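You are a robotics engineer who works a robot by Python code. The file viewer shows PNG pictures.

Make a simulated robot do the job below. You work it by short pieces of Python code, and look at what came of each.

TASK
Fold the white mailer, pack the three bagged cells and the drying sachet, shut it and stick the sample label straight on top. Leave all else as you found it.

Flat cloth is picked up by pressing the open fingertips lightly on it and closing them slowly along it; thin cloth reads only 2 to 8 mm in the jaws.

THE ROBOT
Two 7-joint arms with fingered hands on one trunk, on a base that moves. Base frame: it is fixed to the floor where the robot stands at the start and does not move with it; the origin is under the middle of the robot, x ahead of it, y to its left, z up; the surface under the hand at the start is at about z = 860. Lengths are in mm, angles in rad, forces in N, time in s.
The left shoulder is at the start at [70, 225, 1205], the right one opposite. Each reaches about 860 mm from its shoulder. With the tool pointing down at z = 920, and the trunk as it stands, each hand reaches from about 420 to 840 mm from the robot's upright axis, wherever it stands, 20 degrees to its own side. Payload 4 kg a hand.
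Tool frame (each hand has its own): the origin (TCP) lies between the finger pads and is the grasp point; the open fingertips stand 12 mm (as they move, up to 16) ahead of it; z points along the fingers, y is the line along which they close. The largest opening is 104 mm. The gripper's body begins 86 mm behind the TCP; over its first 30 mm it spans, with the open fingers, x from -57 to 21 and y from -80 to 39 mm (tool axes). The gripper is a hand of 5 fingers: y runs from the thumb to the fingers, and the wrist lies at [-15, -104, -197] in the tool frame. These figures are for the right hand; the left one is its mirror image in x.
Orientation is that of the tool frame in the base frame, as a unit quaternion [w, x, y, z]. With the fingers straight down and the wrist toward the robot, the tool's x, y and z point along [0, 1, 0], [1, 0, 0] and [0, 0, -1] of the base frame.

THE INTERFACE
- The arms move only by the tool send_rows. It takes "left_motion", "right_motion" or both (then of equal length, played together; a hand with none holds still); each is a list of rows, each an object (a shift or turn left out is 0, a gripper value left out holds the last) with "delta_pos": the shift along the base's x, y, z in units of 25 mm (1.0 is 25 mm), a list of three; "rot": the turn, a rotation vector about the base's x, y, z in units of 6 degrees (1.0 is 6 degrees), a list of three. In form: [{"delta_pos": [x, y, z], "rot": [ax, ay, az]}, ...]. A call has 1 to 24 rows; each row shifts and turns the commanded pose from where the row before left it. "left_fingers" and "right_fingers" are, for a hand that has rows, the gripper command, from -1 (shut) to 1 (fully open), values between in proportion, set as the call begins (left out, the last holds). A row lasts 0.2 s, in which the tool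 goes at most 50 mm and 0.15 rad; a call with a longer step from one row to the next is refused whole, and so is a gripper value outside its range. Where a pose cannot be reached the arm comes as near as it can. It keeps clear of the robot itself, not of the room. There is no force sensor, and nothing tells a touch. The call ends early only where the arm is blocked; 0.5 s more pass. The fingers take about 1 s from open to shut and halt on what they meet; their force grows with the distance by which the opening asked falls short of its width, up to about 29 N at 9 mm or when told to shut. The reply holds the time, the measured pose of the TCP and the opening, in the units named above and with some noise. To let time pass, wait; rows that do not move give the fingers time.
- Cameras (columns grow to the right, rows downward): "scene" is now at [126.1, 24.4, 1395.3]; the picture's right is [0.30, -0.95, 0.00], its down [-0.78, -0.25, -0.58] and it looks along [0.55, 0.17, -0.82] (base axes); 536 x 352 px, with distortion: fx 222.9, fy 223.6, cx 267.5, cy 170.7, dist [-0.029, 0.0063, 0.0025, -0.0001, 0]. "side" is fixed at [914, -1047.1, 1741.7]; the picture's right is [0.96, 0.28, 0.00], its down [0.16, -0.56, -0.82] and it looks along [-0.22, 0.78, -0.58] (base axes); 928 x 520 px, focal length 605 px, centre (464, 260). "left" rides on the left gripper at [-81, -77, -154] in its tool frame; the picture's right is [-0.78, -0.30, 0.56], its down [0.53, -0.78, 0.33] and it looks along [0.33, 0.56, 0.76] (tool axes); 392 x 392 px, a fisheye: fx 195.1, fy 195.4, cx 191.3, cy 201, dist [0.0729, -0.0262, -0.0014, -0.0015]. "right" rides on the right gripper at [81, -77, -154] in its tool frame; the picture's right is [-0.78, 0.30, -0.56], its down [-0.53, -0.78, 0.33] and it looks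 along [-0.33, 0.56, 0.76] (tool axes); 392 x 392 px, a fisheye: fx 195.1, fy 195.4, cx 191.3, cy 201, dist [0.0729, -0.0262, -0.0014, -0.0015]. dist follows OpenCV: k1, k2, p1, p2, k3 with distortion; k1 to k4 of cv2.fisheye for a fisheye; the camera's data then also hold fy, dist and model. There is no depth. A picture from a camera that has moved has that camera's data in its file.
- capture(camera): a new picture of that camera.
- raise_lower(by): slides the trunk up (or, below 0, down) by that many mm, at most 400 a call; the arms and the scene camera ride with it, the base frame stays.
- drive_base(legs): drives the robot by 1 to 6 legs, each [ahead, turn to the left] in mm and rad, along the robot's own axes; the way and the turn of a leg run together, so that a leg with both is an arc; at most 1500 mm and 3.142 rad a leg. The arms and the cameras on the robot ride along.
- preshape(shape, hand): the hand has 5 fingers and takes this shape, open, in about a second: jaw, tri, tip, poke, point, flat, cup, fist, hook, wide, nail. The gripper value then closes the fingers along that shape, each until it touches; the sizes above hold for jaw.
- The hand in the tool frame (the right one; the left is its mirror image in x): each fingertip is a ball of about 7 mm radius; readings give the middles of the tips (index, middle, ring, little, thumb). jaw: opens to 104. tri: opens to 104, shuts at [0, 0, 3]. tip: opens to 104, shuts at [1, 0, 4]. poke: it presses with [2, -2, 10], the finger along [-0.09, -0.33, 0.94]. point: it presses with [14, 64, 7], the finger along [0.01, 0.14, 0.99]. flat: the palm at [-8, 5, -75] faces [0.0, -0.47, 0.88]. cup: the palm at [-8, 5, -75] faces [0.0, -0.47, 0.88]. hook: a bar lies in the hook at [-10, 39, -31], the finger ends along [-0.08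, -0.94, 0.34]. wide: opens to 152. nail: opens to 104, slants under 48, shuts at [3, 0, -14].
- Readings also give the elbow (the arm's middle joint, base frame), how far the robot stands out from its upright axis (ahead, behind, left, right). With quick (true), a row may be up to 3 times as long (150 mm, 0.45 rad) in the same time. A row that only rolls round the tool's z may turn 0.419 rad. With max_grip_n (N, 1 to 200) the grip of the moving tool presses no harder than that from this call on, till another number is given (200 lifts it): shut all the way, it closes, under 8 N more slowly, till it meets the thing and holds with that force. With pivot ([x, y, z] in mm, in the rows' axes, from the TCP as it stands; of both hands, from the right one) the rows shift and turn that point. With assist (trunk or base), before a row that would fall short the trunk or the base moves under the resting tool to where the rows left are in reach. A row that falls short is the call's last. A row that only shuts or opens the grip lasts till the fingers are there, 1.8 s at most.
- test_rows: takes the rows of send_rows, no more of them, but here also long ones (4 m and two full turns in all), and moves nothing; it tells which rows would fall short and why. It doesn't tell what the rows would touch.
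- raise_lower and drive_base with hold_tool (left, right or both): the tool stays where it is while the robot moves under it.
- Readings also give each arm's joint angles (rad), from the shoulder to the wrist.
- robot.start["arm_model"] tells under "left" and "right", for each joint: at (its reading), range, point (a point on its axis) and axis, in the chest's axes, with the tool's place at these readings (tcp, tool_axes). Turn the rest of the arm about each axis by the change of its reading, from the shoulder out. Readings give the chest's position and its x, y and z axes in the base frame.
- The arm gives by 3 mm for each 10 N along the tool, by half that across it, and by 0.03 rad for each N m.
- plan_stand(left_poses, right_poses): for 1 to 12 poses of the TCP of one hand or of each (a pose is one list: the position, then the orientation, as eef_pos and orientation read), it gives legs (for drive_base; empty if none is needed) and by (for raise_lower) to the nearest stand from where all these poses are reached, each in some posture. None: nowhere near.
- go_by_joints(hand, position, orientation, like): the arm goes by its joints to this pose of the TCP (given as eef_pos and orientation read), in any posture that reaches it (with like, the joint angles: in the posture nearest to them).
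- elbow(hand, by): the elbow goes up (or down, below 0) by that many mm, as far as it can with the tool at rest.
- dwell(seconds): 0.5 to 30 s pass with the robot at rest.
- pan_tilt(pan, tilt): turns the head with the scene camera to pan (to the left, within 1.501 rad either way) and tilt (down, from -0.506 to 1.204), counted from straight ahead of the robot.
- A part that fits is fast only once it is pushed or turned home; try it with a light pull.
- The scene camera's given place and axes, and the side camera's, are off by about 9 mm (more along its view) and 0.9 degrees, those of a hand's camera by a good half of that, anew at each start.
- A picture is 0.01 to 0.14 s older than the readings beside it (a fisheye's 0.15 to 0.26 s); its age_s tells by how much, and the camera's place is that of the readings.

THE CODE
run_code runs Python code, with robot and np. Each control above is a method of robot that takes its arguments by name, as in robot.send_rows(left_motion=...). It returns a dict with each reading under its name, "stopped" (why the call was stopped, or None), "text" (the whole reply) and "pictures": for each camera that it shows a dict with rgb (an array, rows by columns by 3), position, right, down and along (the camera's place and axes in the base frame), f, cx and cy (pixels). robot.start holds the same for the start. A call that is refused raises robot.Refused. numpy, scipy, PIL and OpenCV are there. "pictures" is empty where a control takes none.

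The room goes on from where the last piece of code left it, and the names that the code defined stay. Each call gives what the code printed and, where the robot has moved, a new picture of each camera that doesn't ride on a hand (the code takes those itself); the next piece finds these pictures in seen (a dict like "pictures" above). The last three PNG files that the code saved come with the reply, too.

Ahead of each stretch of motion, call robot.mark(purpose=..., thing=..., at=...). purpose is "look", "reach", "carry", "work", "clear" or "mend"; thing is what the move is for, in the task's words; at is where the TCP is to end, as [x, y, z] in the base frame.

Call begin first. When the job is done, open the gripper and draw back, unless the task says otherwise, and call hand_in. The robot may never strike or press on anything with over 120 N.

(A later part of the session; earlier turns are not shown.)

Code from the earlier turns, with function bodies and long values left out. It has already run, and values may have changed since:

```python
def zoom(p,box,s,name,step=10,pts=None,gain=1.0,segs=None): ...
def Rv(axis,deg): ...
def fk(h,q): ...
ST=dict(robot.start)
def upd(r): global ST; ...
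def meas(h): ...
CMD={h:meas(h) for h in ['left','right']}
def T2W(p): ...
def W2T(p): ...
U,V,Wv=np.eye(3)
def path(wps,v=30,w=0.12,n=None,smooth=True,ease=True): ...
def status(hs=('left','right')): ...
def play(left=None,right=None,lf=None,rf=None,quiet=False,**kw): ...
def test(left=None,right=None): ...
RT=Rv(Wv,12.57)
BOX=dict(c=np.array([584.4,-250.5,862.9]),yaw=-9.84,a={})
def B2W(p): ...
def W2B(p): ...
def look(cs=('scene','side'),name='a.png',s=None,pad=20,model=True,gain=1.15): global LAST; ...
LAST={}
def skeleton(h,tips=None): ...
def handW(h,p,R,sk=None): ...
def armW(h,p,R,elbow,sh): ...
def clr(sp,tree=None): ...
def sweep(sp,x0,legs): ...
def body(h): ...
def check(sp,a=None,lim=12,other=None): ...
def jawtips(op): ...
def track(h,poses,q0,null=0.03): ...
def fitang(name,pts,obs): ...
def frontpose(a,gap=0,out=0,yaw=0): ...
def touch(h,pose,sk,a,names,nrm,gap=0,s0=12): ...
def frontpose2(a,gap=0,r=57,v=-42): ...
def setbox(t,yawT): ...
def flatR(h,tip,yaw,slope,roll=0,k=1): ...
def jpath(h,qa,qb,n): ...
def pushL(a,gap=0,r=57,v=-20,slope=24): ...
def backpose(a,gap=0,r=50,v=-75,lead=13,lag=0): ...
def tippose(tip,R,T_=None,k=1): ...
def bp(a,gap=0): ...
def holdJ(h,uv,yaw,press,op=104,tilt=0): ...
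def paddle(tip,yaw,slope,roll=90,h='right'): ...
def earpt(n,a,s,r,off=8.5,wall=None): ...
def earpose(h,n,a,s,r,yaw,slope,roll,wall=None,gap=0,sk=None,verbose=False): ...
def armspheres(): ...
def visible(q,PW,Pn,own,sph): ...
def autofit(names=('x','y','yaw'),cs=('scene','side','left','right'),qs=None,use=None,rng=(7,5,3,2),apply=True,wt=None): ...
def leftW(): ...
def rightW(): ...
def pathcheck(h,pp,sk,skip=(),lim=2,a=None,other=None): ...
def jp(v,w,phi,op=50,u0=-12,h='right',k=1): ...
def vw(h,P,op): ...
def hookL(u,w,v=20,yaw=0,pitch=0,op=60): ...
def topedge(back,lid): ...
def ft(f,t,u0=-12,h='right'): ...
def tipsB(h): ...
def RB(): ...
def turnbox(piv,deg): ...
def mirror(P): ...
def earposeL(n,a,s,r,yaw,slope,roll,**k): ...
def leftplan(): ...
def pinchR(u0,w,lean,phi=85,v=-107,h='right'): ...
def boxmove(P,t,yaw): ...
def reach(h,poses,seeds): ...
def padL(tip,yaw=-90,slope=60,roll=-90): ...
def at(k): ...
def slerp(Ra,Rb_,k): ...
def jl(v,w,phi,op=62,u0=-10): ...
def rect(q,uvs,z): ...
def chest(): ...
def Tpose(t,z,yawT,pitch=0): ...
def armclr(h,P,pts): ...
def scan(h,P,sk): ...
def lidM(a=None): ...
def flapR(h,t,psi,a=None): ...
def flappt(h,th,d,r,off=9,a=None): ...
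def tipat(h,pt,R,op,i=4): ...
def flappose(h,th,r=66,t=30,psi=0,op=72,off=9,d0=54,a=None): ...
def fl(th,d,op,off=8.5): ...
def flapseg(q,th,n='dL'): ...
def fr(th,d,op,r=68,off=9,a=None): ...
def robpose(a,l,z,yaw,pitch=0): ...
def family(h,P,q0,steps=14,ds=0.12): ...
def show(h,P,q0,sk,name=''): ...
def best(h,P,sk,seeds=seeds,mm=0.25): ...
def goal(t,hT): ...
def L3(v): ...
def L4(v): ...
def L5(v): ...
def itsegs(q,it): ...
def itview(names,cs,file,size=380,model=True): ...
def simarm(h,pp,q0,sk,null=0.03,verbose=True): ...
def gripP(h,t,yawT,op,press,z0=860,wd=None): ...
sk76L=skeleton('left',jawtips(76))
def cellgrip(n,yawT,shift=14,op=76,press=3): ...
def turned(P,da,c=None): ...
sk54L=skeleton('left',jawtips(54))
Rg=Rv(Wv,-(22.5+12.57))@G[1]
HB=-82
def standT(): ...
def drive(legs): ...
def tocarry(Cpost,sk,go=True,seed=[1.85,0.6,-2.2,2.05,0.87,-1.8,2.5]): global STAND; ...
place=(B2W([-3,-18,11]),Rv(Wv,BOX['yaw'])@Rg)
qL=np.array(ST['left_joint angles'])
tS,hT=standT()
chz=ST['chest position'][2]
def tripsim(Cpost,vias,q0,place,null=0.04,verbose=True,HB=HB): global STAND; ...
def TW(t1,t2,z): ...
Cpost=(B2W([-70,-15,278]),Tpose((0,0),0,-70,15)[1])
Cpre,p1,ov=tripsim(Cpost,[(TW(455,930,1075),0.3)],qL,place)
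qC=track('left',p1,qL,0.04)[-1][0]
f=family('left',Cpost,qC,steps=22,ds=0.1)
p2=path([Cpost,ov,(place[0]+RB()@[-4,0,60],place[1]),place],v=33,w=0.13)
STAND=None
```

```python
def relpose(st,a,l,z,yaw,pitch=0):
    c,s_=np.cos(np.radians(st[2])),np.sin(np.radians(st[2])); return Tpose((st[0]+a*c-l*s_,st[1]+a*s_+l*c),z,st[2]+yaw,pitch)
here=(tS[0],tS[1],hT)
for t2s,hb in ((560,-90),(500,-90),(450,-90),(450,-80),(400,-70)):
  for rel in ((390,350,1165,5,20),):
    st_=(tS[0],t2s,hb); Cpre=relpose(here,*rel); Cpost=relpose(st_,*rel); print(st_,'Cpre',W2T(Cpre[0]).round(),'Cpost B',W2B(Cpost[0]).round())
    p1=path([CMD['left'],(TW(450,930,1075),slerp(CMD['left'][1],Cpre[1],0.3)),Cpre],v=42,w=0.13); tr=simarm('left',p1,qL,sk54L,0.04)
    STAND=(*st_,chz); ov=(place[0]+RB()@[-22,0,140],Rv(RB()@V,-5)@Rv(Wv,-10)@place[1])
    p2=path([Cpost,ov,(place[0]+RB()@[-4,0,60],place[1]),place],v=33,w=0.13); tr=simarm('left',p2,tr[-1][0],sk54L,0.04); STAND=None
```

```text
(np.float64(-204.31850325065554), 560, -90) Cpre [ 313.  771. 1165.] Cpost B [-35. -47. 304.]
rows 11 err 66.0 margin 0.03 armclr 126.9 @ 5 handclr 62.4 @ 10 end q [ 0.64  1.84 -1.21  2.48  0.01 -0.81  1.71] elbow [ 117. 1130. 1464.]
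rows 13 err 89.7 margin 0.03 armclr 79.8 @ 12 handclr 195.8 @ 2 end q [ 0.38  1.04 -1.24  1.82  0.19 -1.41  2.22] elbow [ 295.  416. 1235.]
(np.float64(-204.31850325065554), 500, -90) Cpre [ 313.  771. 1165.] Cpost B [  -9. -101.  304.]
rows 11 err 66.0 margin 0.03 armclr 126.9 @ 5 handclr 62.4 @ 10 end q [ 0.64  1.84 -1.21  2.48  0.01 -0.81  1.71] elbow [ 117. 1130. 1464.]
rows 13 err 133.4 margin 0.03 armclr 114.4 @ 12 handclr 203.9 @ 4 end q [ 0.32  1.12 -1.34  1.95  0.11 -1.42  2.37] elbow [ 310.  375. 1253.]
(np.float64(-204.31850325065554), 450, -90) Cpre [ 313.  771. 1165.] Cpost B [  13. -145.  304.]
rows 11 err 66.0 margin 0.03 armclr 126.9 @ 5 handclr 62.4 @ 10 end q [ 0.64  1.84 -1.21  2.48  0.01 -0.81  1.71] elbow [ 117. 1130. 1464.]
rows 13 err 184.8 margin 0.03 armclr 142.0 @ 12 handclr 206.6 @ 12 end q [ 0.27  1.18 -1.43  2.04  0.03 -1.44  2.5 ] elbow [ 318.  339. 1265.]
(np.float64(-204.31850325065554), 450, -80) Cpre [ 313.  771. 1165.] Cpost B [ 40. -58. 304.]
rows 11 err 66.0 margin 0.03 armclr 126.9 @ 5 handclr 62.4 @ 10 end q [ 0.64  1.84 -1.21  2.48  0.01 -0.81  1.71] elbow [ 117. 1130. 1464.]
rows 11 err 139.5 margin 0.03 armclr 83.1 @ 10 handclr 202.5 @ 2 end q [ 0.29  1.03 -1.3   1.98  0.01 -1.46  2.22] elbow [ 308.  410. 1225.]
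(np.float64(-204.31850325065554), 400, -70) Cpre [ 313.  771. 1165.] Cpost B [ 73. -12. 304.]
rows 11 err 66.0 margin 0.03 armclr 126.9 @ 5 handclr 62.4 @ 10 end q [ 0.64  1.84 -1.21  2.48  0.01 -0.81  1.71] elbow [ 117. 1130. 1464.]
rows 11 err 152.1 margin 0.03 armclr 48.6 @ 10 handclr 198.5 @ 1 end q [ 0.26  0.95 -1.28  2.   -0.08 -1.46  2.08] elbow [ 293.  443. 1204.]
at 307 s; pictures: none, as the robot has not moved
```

```python
for hb in (-95,-105,-115,-125):
  for pos,yw,pt in (([-70,-15,285],-70,15),):
    st_=(tS[0],tS[1],hb); Cpost=(B2W(pos),Tpose((0,0),0,yw,pt)[1]); Cpre=turned(Cpost,hT-hb); print(hb,'Cpre',W2T(Cpre[0]).round())
    p1=path([CMD['left'],((CMD['left'][0]+Cpre[0])/2+RT@[20,15,20],slerp(CMD['left'][1],Cpre[1],0.4)),Cpre],v=42,w=0.13); tr=simarm('left',p1,qL,sk54L,0.04)
    STAND=(*st_,chz); ov=(place[0]+RB()@[-22,0,140],Rv(RB()@V,-5)@Rv(Wv,-10)@place[1])
    p2=path([Cpost,ov,(place[0]+RB()@[-4,0,60],place[1]),place],v=33,w=0.13); tr=simarm('left',p2,tr[-1][0],sk54L,0.04)
    f=family('left',place,tr[-1][0],steps=22,ds=0.1); print('    ',[(round(q[2],1),int(pts[3][2]),int(armclr('left',place,pts)),round(m,1)) for q,pts,m in f[::3]]); STAND=None
```

```text
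-95 Cpre [ 373.  761. 1147.]
rows 10 err 0.0 margin 0.12 armclr 121.5 @ 3 handclr 112.3 @ 9 end q [ 0.67  1.5  -1.03  2.39  0.33 -1.27  1.59] elbow [ 179. 1096. 1377.]
rows 11 err 0.0 margin 0.14 armclr 29.1 @ 10 handclr 202.3 @ 1 end q [ 0.49  0.9  -1.08  1.49  0.3  -1.33  2.  ] elbow [ 251.  470. 1214.]
     [(np.float64(-2.5), 1343, 168, np.float64(0.0)), (np.float64(-2.3), 1321, 144, np.float64(0.3)), (np.float64(-1.9), 1290, 111, np.float64(0.6)), (np.float64(-1.6), 1258, 78, np.float64(0.8)), (np.float64(-1.2), 1226, 41, np.float64(0.7)), (np.float64(-0.8), 1189, 1, np.float64(0.7)), (np.float64(-0.5), 1150, -30, np.float64(0.6)), (np.float64(-0.2), 1113, -8, np.float64(0.6)), (np.float64(0.1), 1086, 35, np.float64(0.7)), (np.float64(0.3), 1077, 80, np.float64(0.4)), (np.float64(0.6), 1087, 125, np.float64(0.2)), (np.float64(0.9), 1113, 162, np.float64(0.1))]
-105 Cpre [ 352.  860. 1147.]
rows 8 err 0.0 margin 0.04 armclr 123.4 @ 4 handclr 92.1 @ 7 end q [ 0.61  1.83 -1.16  2.48  0.24 -1.13  1.88] elbow [ 121. 1128. 1463.]
rows 11 err 0.0 margin 0.05 armclr 88.1 @ 10 handclr 202.3 @ 1 end q [ 0.44  1.14 -1.21  1.59  0.4  -1.25  2.24] elbow [ 259.  420. 1266.]
     [(np.float64(-2.5), 1349, 179, np.float64(0.0)), (np.float64(-2.2), 1326, 153, np.float64(0.4)), (np.float64(-1.8), 1303, 129, np.float64(0.6)), (np.float64(-1.5), 1282, 105, np.float64(0.7)), (np.float64(-1.1), 1257, 77, np.float64(0.7)), (np.float64(-0.7), 1226, 41, np.float64(0.7)), (np.float64(-0.4), 1185, -3, np.float64(0.7)), (np.float64(-0.1), 1140, -22, np.float64(0.6)), (np.float64(0.2), 1102, 13, np.float64(0.7)), (np.float64(0.4), 1078, 60, np.float64(0.6)), (np.float64(0.6), 1074, 107, np.float64(0.4)), (np.float64(0.9), 1088, 150, np.float64(0.2))]
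-115 Cpre [ 314.  954. 1147.]
rows 8 err 33.1 margin 0.03 armclr 131.6 @ 4 handclr 70.3 @ 7 end q [ 0.67  2.11 -1.45  2.48  0.08 -1.01  2.11] elbow [  55. 1136. 1523.]
rows 11 err 23.2 margin 0.03 armclr 149.7 @ 10 handclr 202.3 @ 1 end q [ 0.53  1.34 -1.54  1.66  0.47 -1.1   2.53] elbow [ 237.  355. 1323.]
     [(np.float64(-2.5), 1356, 189, np.float64(0.0)), (np.float64(-2.3), 1345, 176, np.float64(0.3)), (np.float64(-1.9), 1333, 163, np.float64(0.4)), (np.float64(-1.5), 1322, 149, np.float64(0.5)), (np.float64(-1.2), 1310, 135, np.float64(0.5)), (np.float64(-0.8), 1293, 116, np.float64(0.6)), (np.float64(-0.5), 1266, 84, np.float64(0.8)), (np.float64(-0.1), 1222, 32, np.float64(0.7)), (np.float64(0.1), 1169, -10, np.float64(0.7)), (np.float64(0.3), 1122, 11, np.float64(0.7)), (np.float64(0.5), 1088, 55, np.float64(0.6))]
-125 Cpre [ 261. 1040. 1147.]
rows 8 err 38.7 margin 0.03 armclr 139.9 @ 1 handclr 116.9 @ 5 end q [ 0.76  2.34 -1.76  2.48 -0.12 -0.9   2.27] elbow [ -18. 1132. 1557.]
rows 11 err 30.1 margin 0.03 armclr 192.9 @ 10 handclr 202.3 @ 1 end q [ 0.69  1.47 -1.94  1.7   0.46 -0.96  2.8 ] elbow [ 192.  295. 1360.]
     [(np.float64(-2.5), 1366, 203, np.float64(0.0)), (np.float64(-2.2), 1362, 196, np.float64(0.2)), (np.float64(-1.8), 1358, 191, np.float64(0.2)), (np.float64(-1.5), 1355, 187, np.float64(0.2)), (np.float64(-1.1), 1351, 182, np.float64(0.3)), (np.float64(-0.8), 1346, 175, np.float64(0.3)), (np.float64(-0.4), 1334, 161, np.float64(0.4)), (np.float64(-0.1), 1304, 123, np.float64(0.3)), (np.float64(0.2), 1253, 62, np.float64(0.4)), (np.float64(0.3), 1195, 12, np.float64(0.5))]
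at 307 s; pictures: none, as the robot has not moved
```

```python
HB=-110
def cellsk(op=52,shift=10,L=110,W_=54):
    s=skeleton('left',jawtips(op)); ex=[[shift+x,y,5,6,3] for x in np.linspace(-L/2+5,L/2-5,9) for y in (-W_/2+5,0,W_/2-5)]
    return np.vstack([s,ex])
skC=cellsk()
Cpost=(B2W([-78,-48,298]),Tpose((0,0),0,-62,10)[1]); Cpre=turned(Cpost,hT-HB); print(W2T(Cpre[0]).round())
p1=path([CMD['left'],((CMD['left'][0]+Cpre[0])/2+RT@[12,10,20],slerp(CMD['left'][1],Cpre[1],0.4)),Cpre],v=42,w=0.13); tr=simarm('left',p1,qL,skC,0.04); r=test(left=p1)
ch,Rb=chest(); sp=np.vstack([handW('left',*Cpre,skC),armW('left',*Cpre,tr[-1][3][3],ch+Rb@[70,225,0])])
x0=np.array(ST['robot x, y, heading']); print('sweep',sweep(sp,x0,[[0,np.radians(HB-hT)]]),sweep(body('right'),x0,[[0,np.radians(HB-hT)]]))
print([check(handW('left',*turned(Cpre,(HB-hT)*k),skC),lim=40) for k in (0.6,0.7,0.8,0.9,1,1.04)])
STAND=(tS[0],tS[1],HB,chz); ov=(place[0]+RB()@[-16,0,140],Rv(RB()@V,-3)@Rv(Wv,-6)@place[1])
p2=path([Cpost,ov,(place[0]+RB()@[-2,0,60],place[1]),place],v=33,w=0.13); tr2=simarm('left',p2,tr[-1][0],skC,0.04); STAND=None
pathcheck('left',p2,skC,lim=12,skip=('base','TABLE'))
```

```text
[ 356.  880. 1160.]
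rows 8 err 0.0 margin 0.07 armclr 132.6 @ 2 handclr 100.2 @ 7 end q [ 0.64  1.82 -1.05  2.44  0.53 -1.29  1.86] elbow [ 124. 1128. 1460.]
every row is in reach
left fingertips at the last pose, as now bent (base frame): [[501.0, 402.0, 1161.0], [494.0, 417.0, 1161.0], [484.0, 431.0, 1165.0], [473.0, 442.0, 1176.0], [441.0, 377.0, 1150.0]]
sweep (80.9, 4, array([-204.,  691.]), -79) (317.5, 0, array([-204.,  691.]), -33)
[[], [], [], [], [], []]
rows 11 err 0.0 margin 0.08 armclr 114.8 @ 10 handclr 206.6 @ 10 end q [ 0.39  1.25 -1.26  1.63  0.43 -1.19  2.36] elbow [ 253.  393. 1291.]
pathcheck 11 []
at 307 s; pictures: scene, side
```

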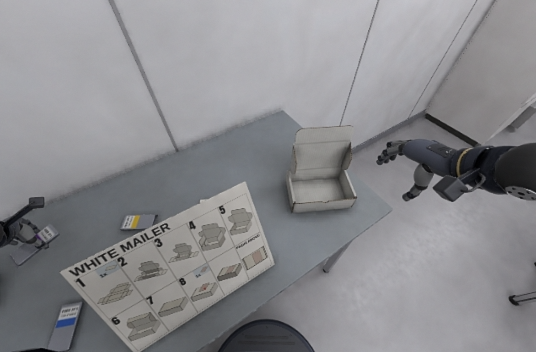

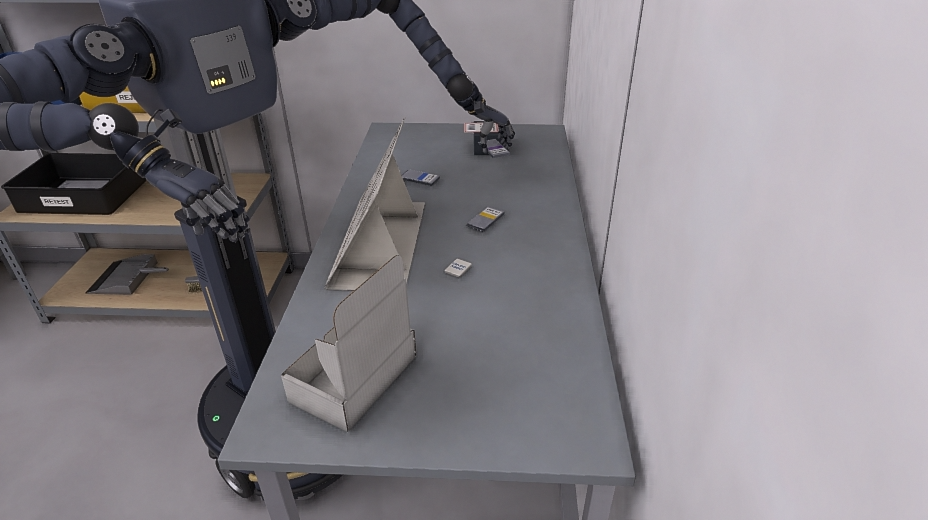

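```python
Cpost=(B2W([-78,-48,283]),Tpose((0,0),0,-62,10)[1]); Cpre=turned(Cpost,hT-HB)
p1=path([CMD['left'],((CMD['left'][0]+Cpre[0])/2+RT@[12,10,20],slerp(CMD['left'][1],Cpre[1],0.4)),Cpre],v=42,w=0.13)
ok=play(left=p1)
sp=np.vstack([body('left'),handW('left',*meas('left'),skC)]); sw_=sweep(sp,np.array(ST['robot x, y, heading']),[[0,np.radians(HB-hT)]]); print(sw_)
if ok and sw_[0]>45 and ST['left_finger_gap']>44:
    drive([[0,np.radians(HB-hT)]]); status(['left']); print(W2B(CMD['left'][0]).round())
    _=autofit(names=('x','y','yaw'),cs=('scene','side','left'),rng=(7,5,3,2))
    look(('scene','side'),'a.png'); look(('left',),'b.png',s=2.5)
```

```text
["left joints allow a turn about the tool's z of: [6.283, -0.873]"]
t 308.7 rows 8
left T [ 355.   879.6 1143.1] err [-0.6 -0.8 -1.4] rot [ 0.1 -0.2  0.1] gap 47.7 elbowT [ 132. 1131. 1447.] q [ 0.67  1.78 -1.13  2.44  0.46 -1.31  1.9 ]
(76.7, 4, array([-204.,  691.]), -79)
drive None (array([-206.846,  689.749]), np.float64(-111.34792388055394)) t 313.0
left T [  93.   178.  1144.2] err [0. 0. 0.] rot [0. 0. 0.] gap 47.6 elbowT [ 289.  448. 1453.] q [ 0.67  1.78 -1.13  2.44  0.47 -1.3   1.89]
[-86. -63. 283.]
n {'scene': 83, 'side': 99, 'left': 127} med 0.32 T [197.1 197.8 861.5] yawT -26.1 {}
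scene box (0, 181, 145, 338) scale 5.096
side box (259, 235, 433, 451) scale 3.704
left box (0, 0, 392, 392) scale 2.5
at 313 s; pictures: scene, side, a.png, b.png
```

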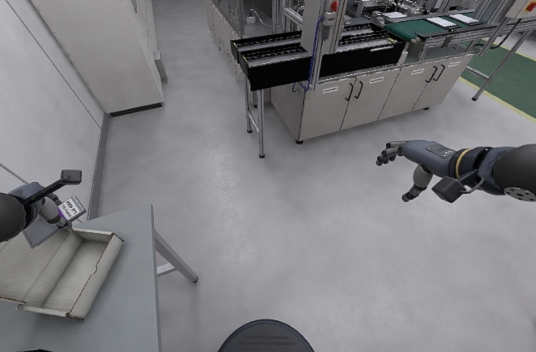

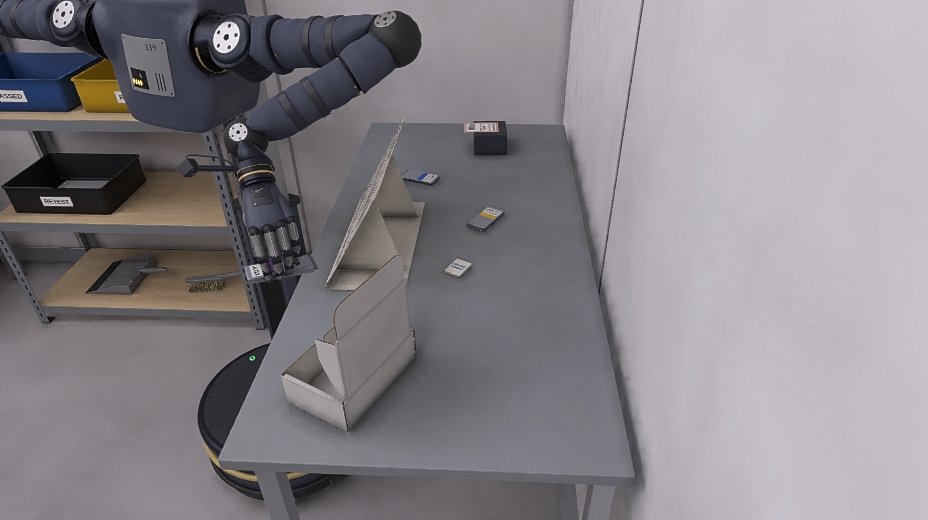

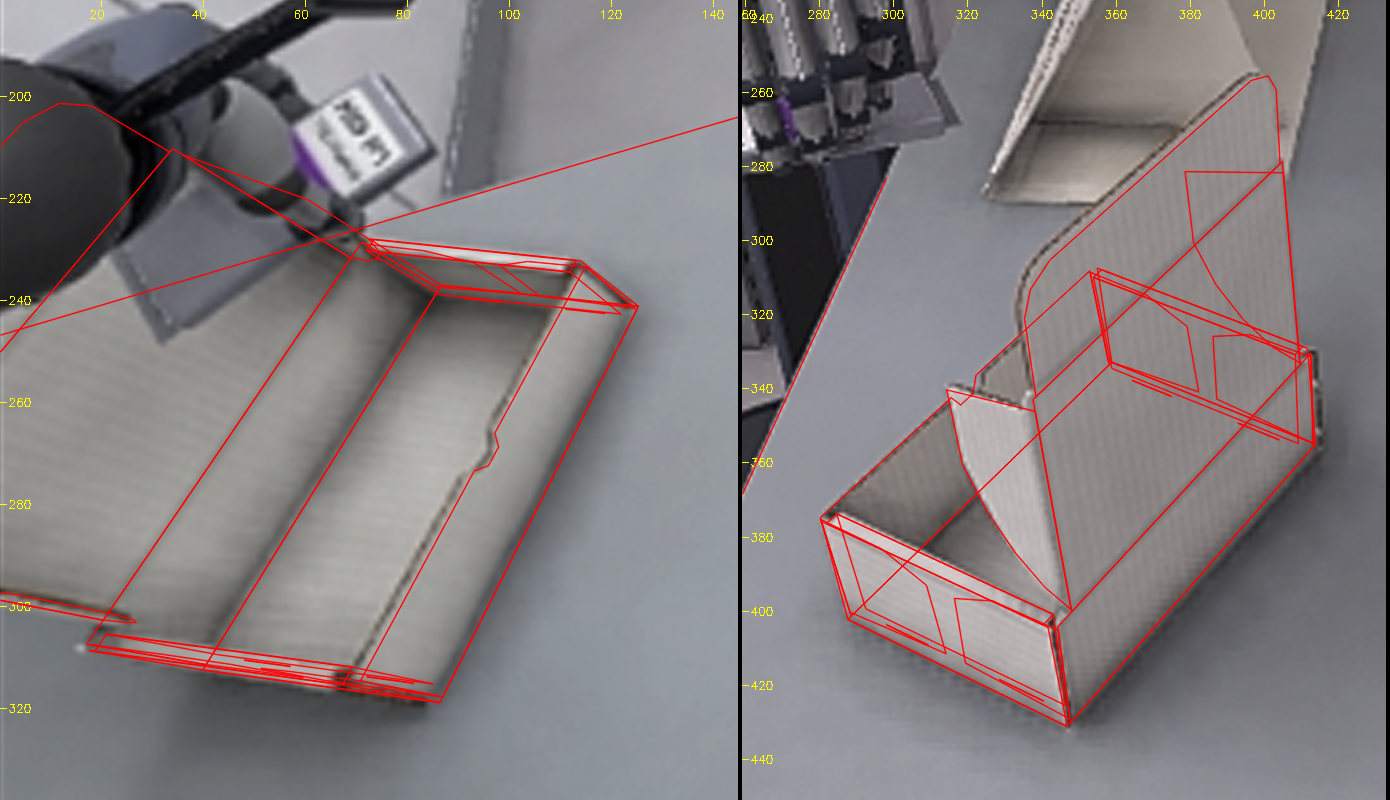

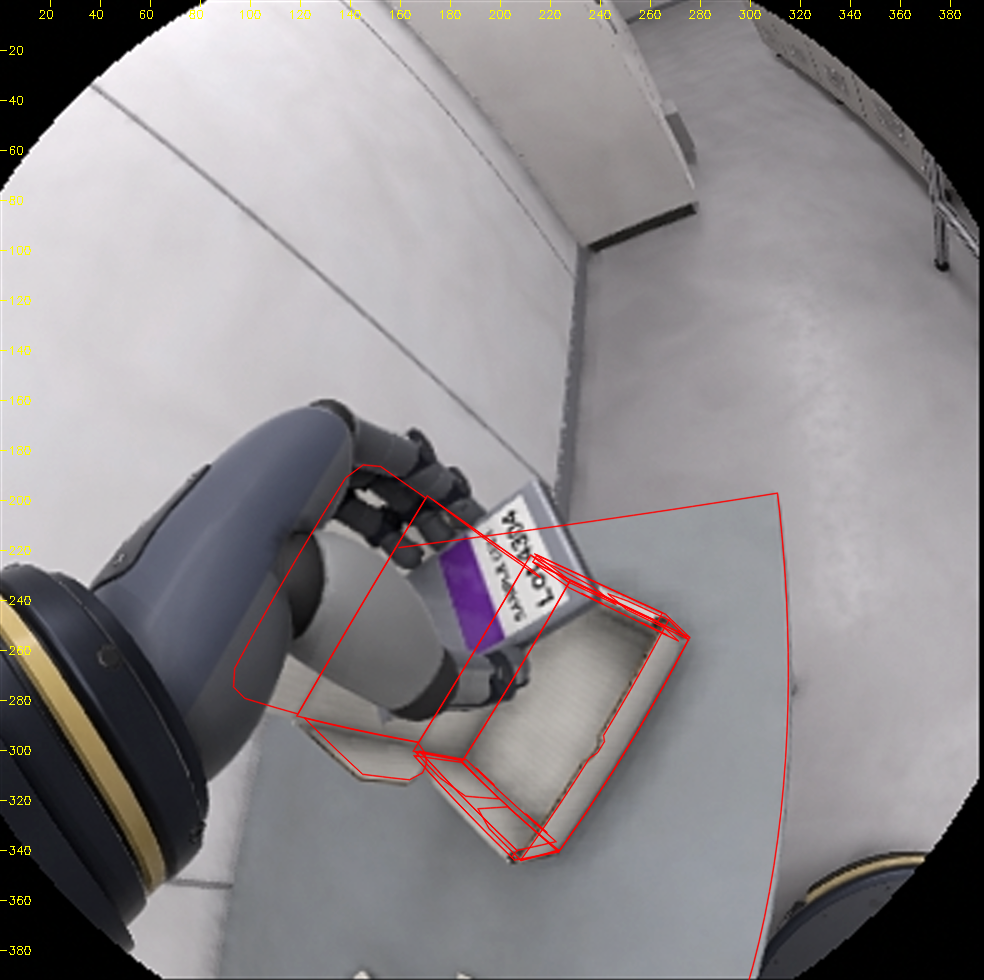

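```python
def armnow():
    return clr(body('left'))[0]
def putin(zT,uv=(-3,-12),sk=skC,Rgrip=None,oprel=68):
    place=(B2W([uv[0],uv[1],0]),Rv(Wv,BOX['yaw'])@(Rg if Rgrip is None else Rgrip)); place[0][2]=zT
    ov=(B2W([uv[0]-16,uv[1]-4,150]),Rv(RB()@V,-3)@Rv(Wv,-6)@place[1])
    p2=path([CMD['left'],ov,(place[0]+RB()@[-2,0,50],place[1]),(place[0]+[0,0,7],place[1])],v=33,w=0.13)+path([(place[0]+[0,0,7],place[1]),place],n=2)
    tr=simarm('left',p2,np.array(ST['left_joint angles']),sk,0.04); ok=pathcheck('left',p2,sk,lim=10,skip=('base','TABLE'))
    return place,p2,ok and min(armclr('left',P,x[3]) for P,x in zip(p2,tr))>60
place,p2,ok=putin(875.6)
if ok:
    k=len(p2)-6; play(left=p2[:k],quiet=True); c_=armnow(); print('clr',c_,W2T(ST['left_elbow']).round())
    if c_>100: play(left=p2[k:]); print(armnow())
look(('scene','side'),'a.png',model=False); look(('left',),'b.png',s=2.5,model=False)
```

```text
rows 12 err 0.0 margin 0.1 armclr 124.5 @ 11 handclr 200.4 @ 11 end q [ 0.41  1.3  -1.33  1.66  0.44 -1.16  2.42] elbow [ 250.  386. 1306.]
pathcheck 12 []
["left joints allow a turn about the tool's z of: [6.283, -1.222]"]
clr 167.4 [ 278.  405. 1382.]
["left joints allow a turn about the tool's z of: [1.222, -2.094]"]
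t 316.4 rows 6
left T [188.6 189.3 876.5] err [-0.5  0.9  0.9] rot [ 0.2 -0.  -0.3] gap 47.6 elbowT [ 252.  386. 1309.] q [ 0.42  1.3  -1.35  1.67  0.44 -1.16  2.42]
125.3
scene box (0, 181, 145, 338) scale 5.096
side box (259, 235, 433, 451) scale 3.704
left box (0, 0, 392, 392) scale 2.5
at 316 s; pictures: scene, side, a.png, b.png
```

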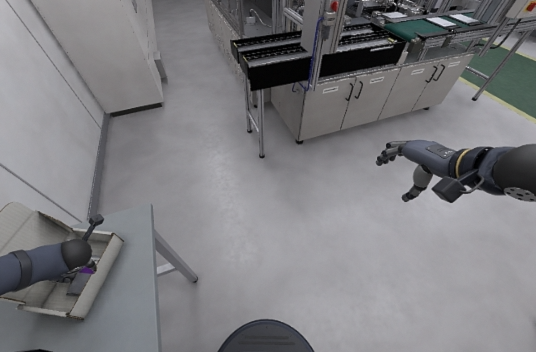

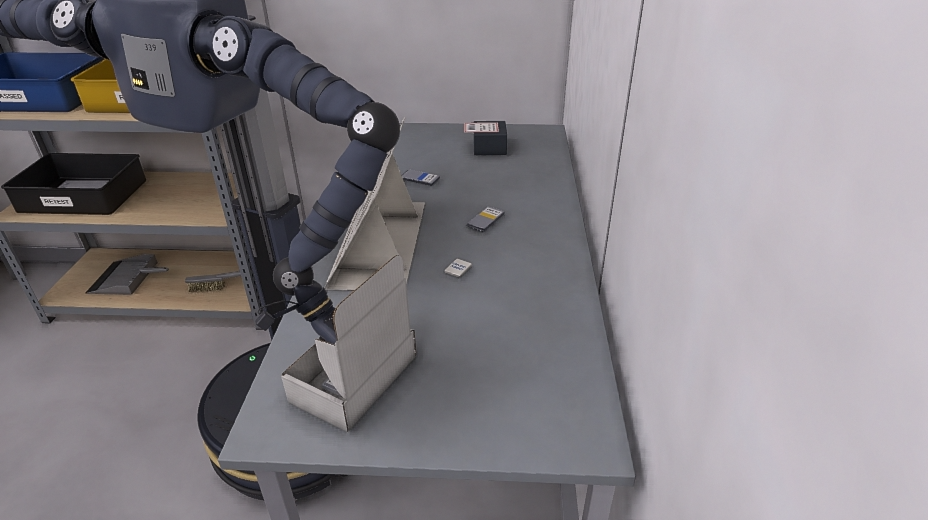

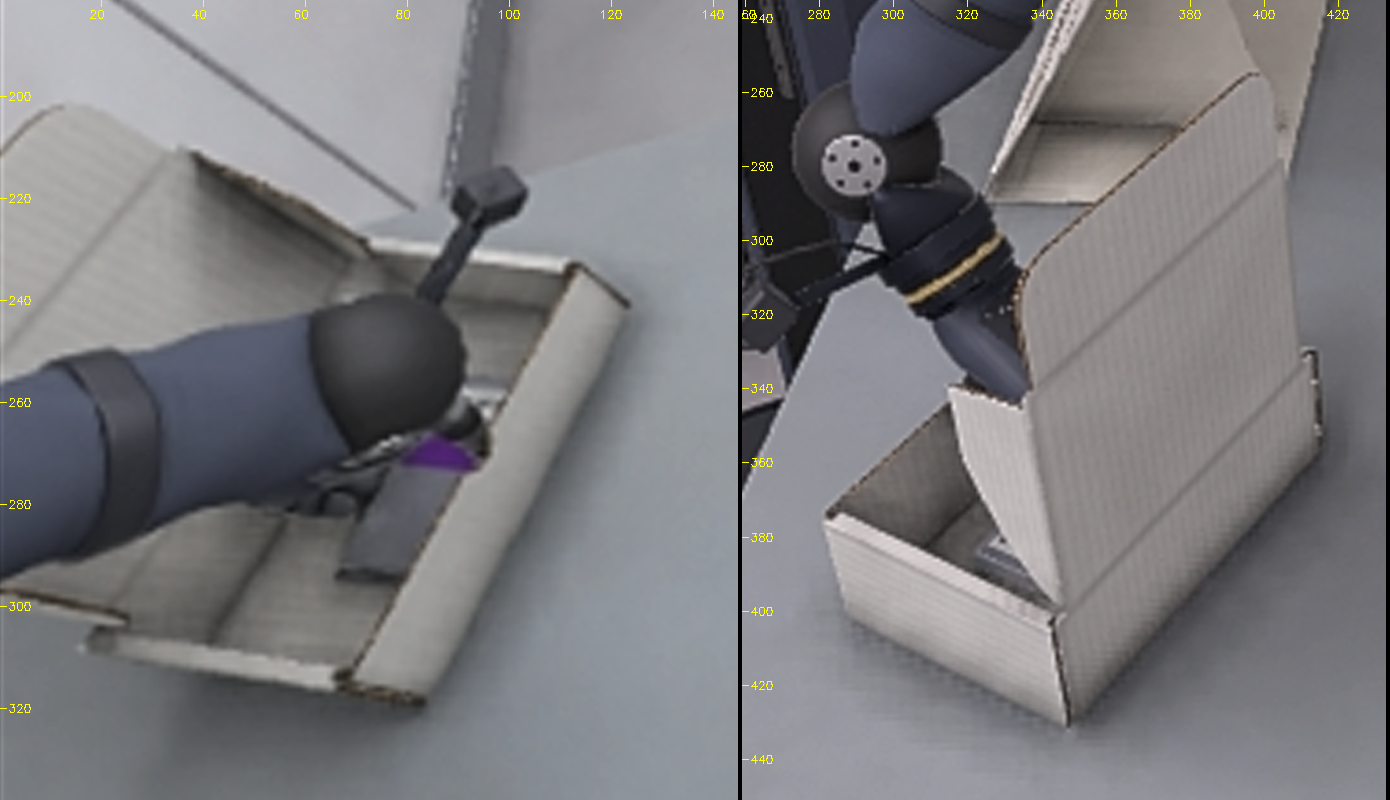

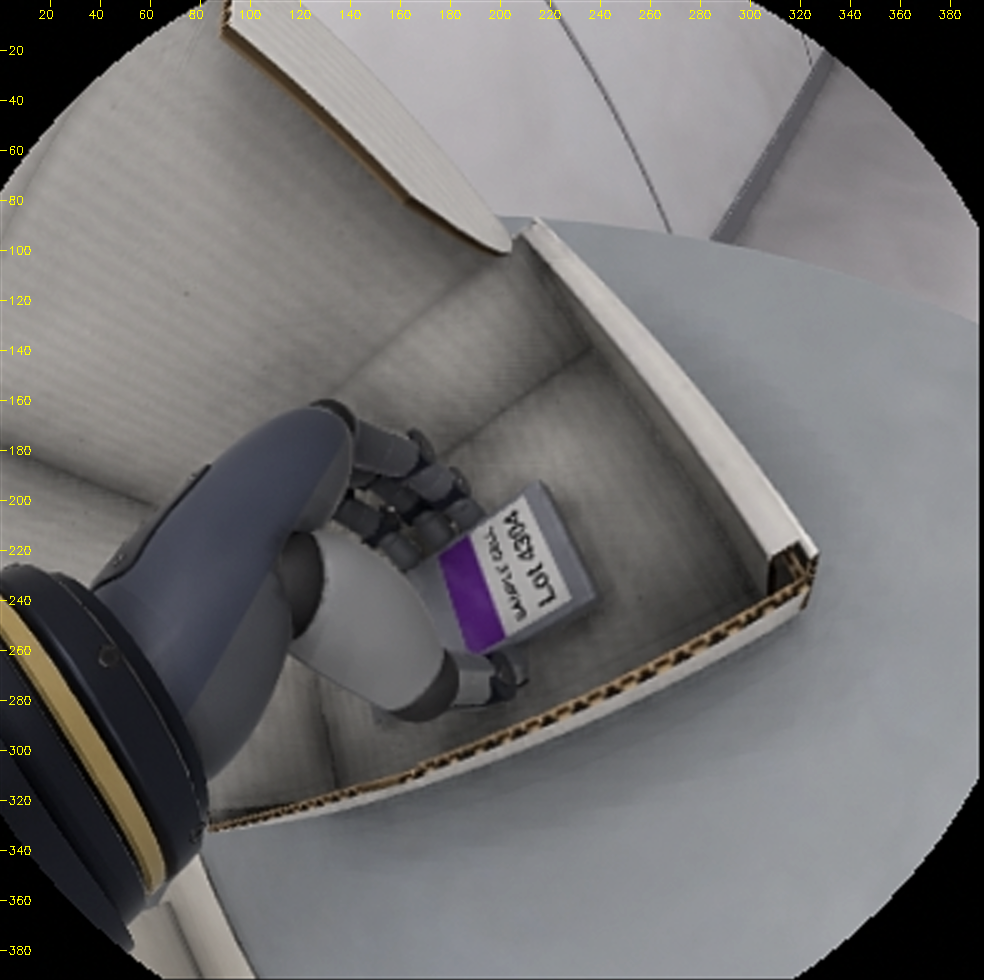

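```python
sk70L=skeleton('left',jawtips(70))
def liftout(Cpost,op=70):
    p0,R0=CMD['left']; ov=(p0+RB()@[-14,-4,0],Rv(RB()@V,-3)@Rv(Wv,-6)@R0); ov[0][2]=1010
    pp=[(p0-[0,0,0.7],R0),(p0,R0)]+path([(p0,R0),(p0+[0,0,45],R0),ov,Cpost],v=40,w=0.13)
    ok=pathcheck('left',pp,skeleton('left',jawtips(op)),lim=8,skip=('base','TABLE')); simarm('left',pp,np.array(ST['left_joint angles']),sk70L,0.04)
    if ok:
        robot.mark(purpose='clear',thing='white mailer',at=[float(x) for x in Cpost[0]])
        play(left=pp,lf=2*op/104-1); print('clr',armnow())
Cpost=(B2W([-82,-55,283]),Tpose((0,0),0,-80,10)[1])
liftout(Cpost)
look(('scene','side'),'a.png',model=False); look(('left',),'b.png',s=2.5,model=False)
tS,hT=standT(); qL=np.array(ST['left_joint angles'])
Gb=cellgrip('blue',-113,shift=8,op=78,press=3); hb_=(Gb[0]+[0,0,100],Gb[1])
for hp in (-30,-40,-50,-60):
    Cp=turned(CMD['left'],hp-hT); STAND=(tS[0],tS[1],hp,chz)
    pp=path([Cp,(TW(335,1010,1120),slerp(Cp[1],Gb[1],0.65)),(TW(260,1045,1040),slerp(Cp[1],Gb[1],0.93)),hb_,Gb],v=42,w=0.13)
    print(hp,W2T(Cp[0]).round(),end=' '); simarm('left',pp,qL,sk76L,0.04)
STAND=None
```

```text
pathcheck 13 []
rows 13 err 0.0 margin 0.09 armclr 124.4 @ 1 handclr 200.2 @ 0 end q [ 0.54  1.98 -1.14  2.43  0.32 -0.87  1.84] elbow [ 284.  479. 1506.]
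["left joints allow a turn about the tool's z of: [5.934, -1.745]"]
t 320.2 rows 13
left T [  98.3  185.3 1144.5] err [-1.   0.7 -0. ] rot [-0.1 -0.  -0.2] gap 71.1 elbowT [ 288.  486. 1499.] q [ 0.61  1.97 -1.2   2.43  0.33 -0.88  1.8 ]
clr 229.3
scene box (0, 181, 145, 338) scale 5.096
side box (259, 235, 433, 451) scale 3.704
left box (0, 0, 392, 392) scale 2.5
-30 [ 339.  916. 1145.] rows 20 err 0.0 margin 0.11 armclr 154.0 @ 0 handclr 73.9 @ 0 end q [ 0.33  1.45 -1.55  1.24 -0.26  0.9   0.48] elbow [ 146. 1121. 1347.]
-40 [ 370.  818. 1145.] rows 19 err 0.0 margin 0.08 armclr 150.7 @ 0 handclr 88.7 @ 18 end q [ 0.78  1.46 -2.44  1.21  0.37  0.95  0.04] elbow [ 220. 1052. 1357.]
-50 [ 383.  716. 1145.] rows 18 err 25.5 margin 0.03 armclr 154.9 @ 0 handclr 88.7 @ 17 end q [ 2.09  2.44 -2.53  1.13 -1.17  1.32  0.72] elbow [  49. 1079. 1266.]
-60 [ 379.  613. 1145.] rows 23 err 0.0 margin 0.03 armclr 156.9 @ 0 handclr 88.7 @ 22 end q [ 1.99  2.54 -2.53  0.99 -1.01  1.32  0.56] elbow [  76. 1044. 1281.]
at 320 s; pictures: scene, side, a.png, b.png
```

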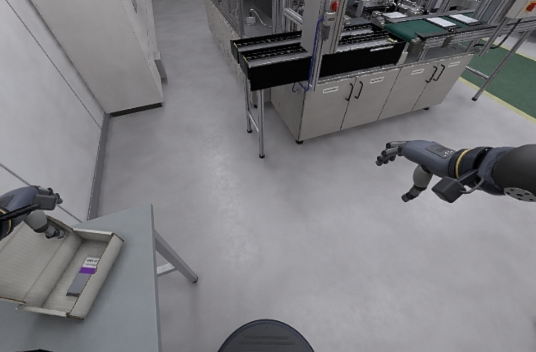

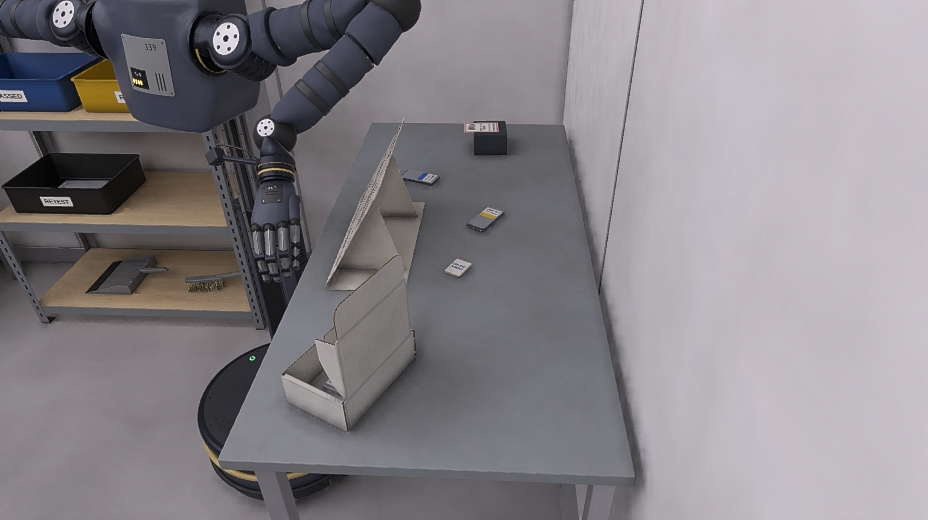

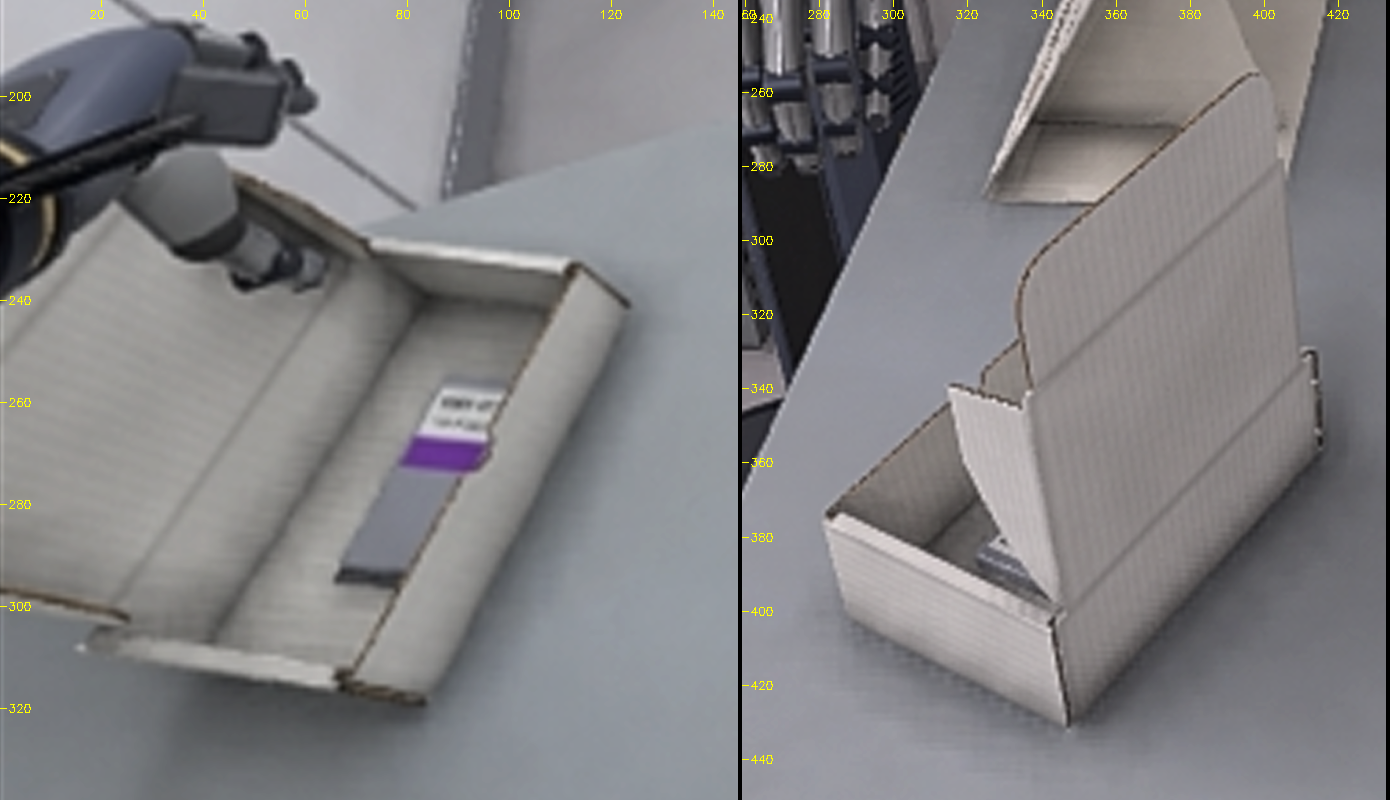

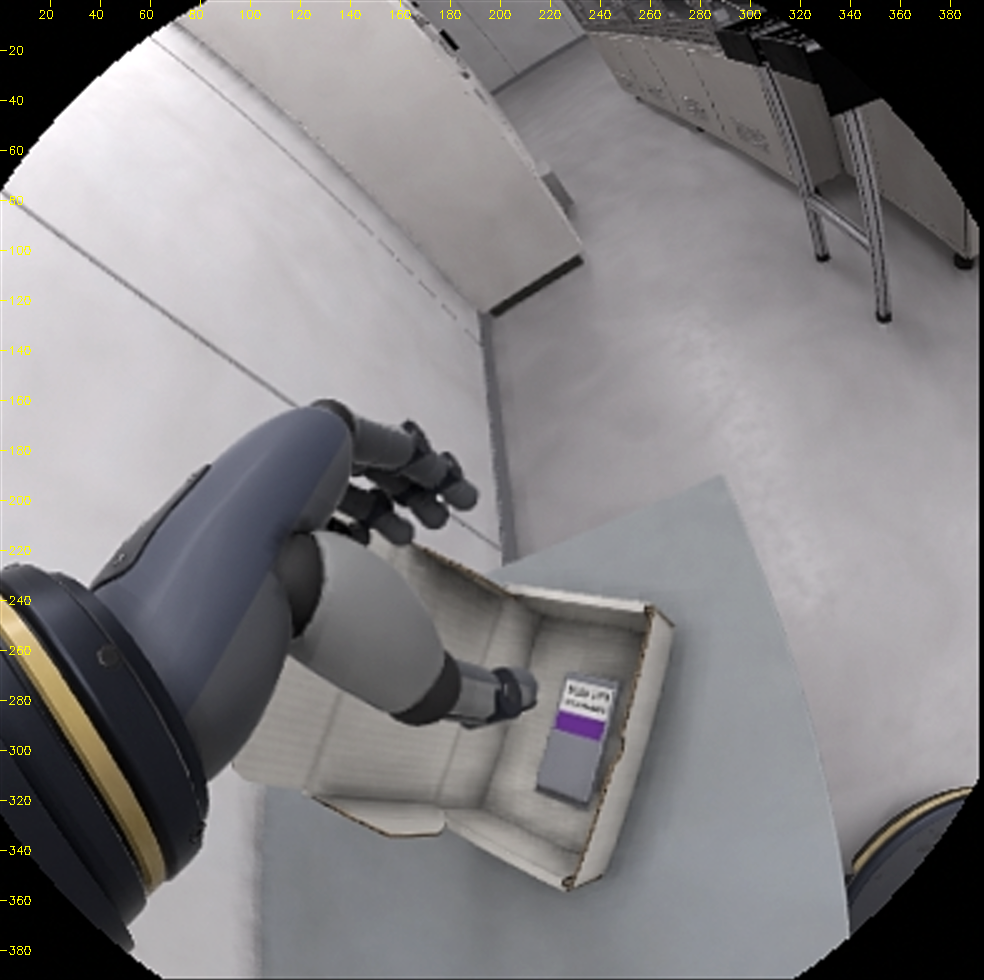

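```python
hp=-28; x0=np.array(ST['robot x, y, heading']); sw_=sweep(body('left'),x0,[[0,np.radians(hp-hT)]]); print(sw_)
robot.mark(purpose='reach',thing='bagged cell',at=[float(x) for x in Gb[0]])
if sw_[0]>45: drive([[0,np.radians(hp-hT)]])
Cp=CMD['left']; qL=np.array(ST['left_joint angles'])
pp=path([Cp,(TW(315,1020,1105),slerp(Cp[1],Gb[1],0.6)),(TW(255,1045,1025),slerp(Cp[1],Gb[1],0.92)),hb_],v=42,w=0.14)
tr=simarm('left',pp+[Gb],qL,sk76L,0.04); print(np.array([x[0] for x in tr]).round(2)); r=test(left=pp+[Gb])
```

```text
(69.7, 4, array([-207.,  690.]), -28)
drive None (array([-205.523,  689.249]), np.float64(-27.237719555349074)) t 324.3
rows 17 err 0.0 margin 0.11 armclr 159.1 @ 0 handclr 73.8 @ 0 end q [ 0.34  1.42 -1.47  1.23 -0.4   0.92  0.58] elbow [ 128. 1134. 1338.]
[[ 0.61  2.   -1.21  2.4   0.31 -0.77  1.76]
 [ 0.6   2.05 -1.25  2.34  0.26 -0.55  1.69]
 [ 0.59  2.09 -1.28  2.27  0.21 -0.35  1.62]
 [ 0.57  2.1  -1.3   2.19  0.16 -0.16  1.56]
 [ 0.56  2.1  -1.32  2.12  0.11  0.01  1.5 ]
 [ 0.55  2.09 -1.33  2.03  0.06  0.17  1.44]
 [ 0.54  2.07 -1.33  1.96  0.    0.32  1.39]
 [ 0.53  2.04 -1.33  1.88 -0.05  0.45  1.33]
 [ 0.51  2.01 -1.32  1.81 -0.11  0.58  1.27]
 [ 0.49  1.97 -1.31  1.74 -0.17  0.69  1.21]
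 [ 0.48  1.93 -1.31  1.69 -0.22  0.79  1.13]
 [ 0.47  1.89 -1.32  1.64 -0.28  0.87  1.04]
 [ 0.45  1.84 -1.33  1.61 -0.34  0.92  0.95]
 [ 0.43  1.79 -1.35  1.58 -0.41  0.96  0.86]
 [ 0.4   1.73 -1.39  1.55 -0.44  0.95  0.76]
 [ 0.38  1.69 -1.41  1.53 -0.46  0.94  0.71]
 [ 0.34  1.42 -1.47  1.23 -0.4   0.92  0.58]]
every row is in reach
left fingertips at the last pose, as now bent (base frame): [[289.0, 491.0, 868.0], [306.0, 487.0, 868.0], [322.0, 485.0, 872.0], [337.0, 480.0, 885.0], [310.0, 573.0, 868.0]]
at 324 s; pictures: scene, side
```

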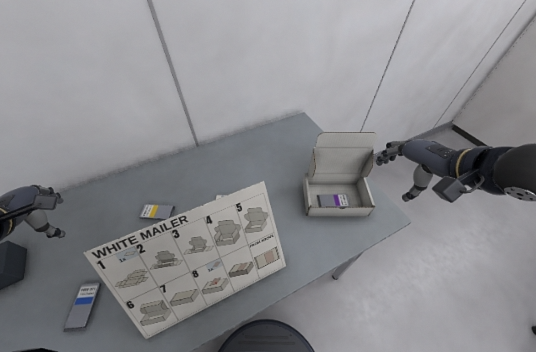

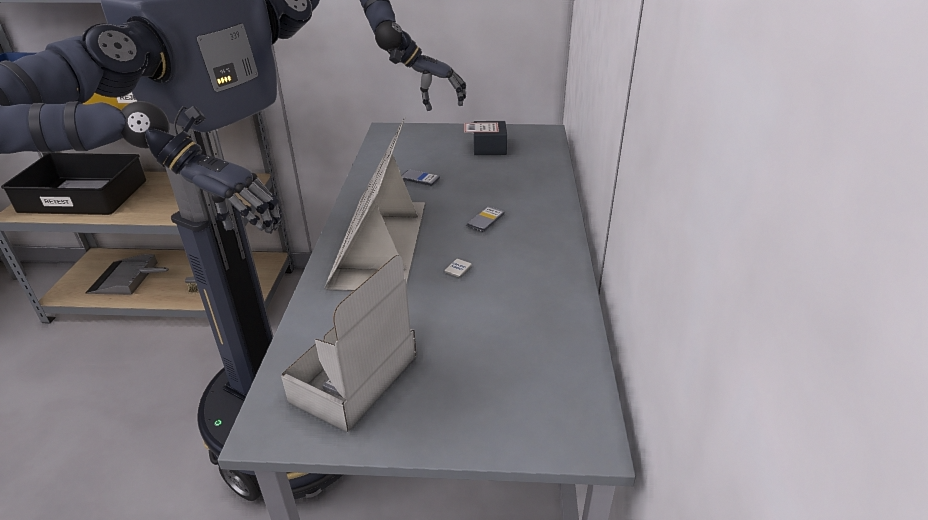

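```python
play(left=pp,lf=2*78/104-1); print(armnow())
itview(['blue'],('left','scene','side'),'a.png',size=450); zoom(LAST['left'],(0,0,392,392),2.5,'b.png',step=20);
```

```text
["left joints allow a turn about the tool's z of: [3.316, -1.396]"]
t 327.9 rows 16
left T [ 219.7 1052.1  969.4] err [-2.   1.7 -0.8] rot [ 0.  -0.1 -0.1] gap 78.8 elbowT [ 105. 1153. 1423.] q [ 0.44  1.7  -1.46  1.53 -0.46  0.94  0.7 ]
100.2
at 328 s; pictures: scene, side, a.png, b.png
```

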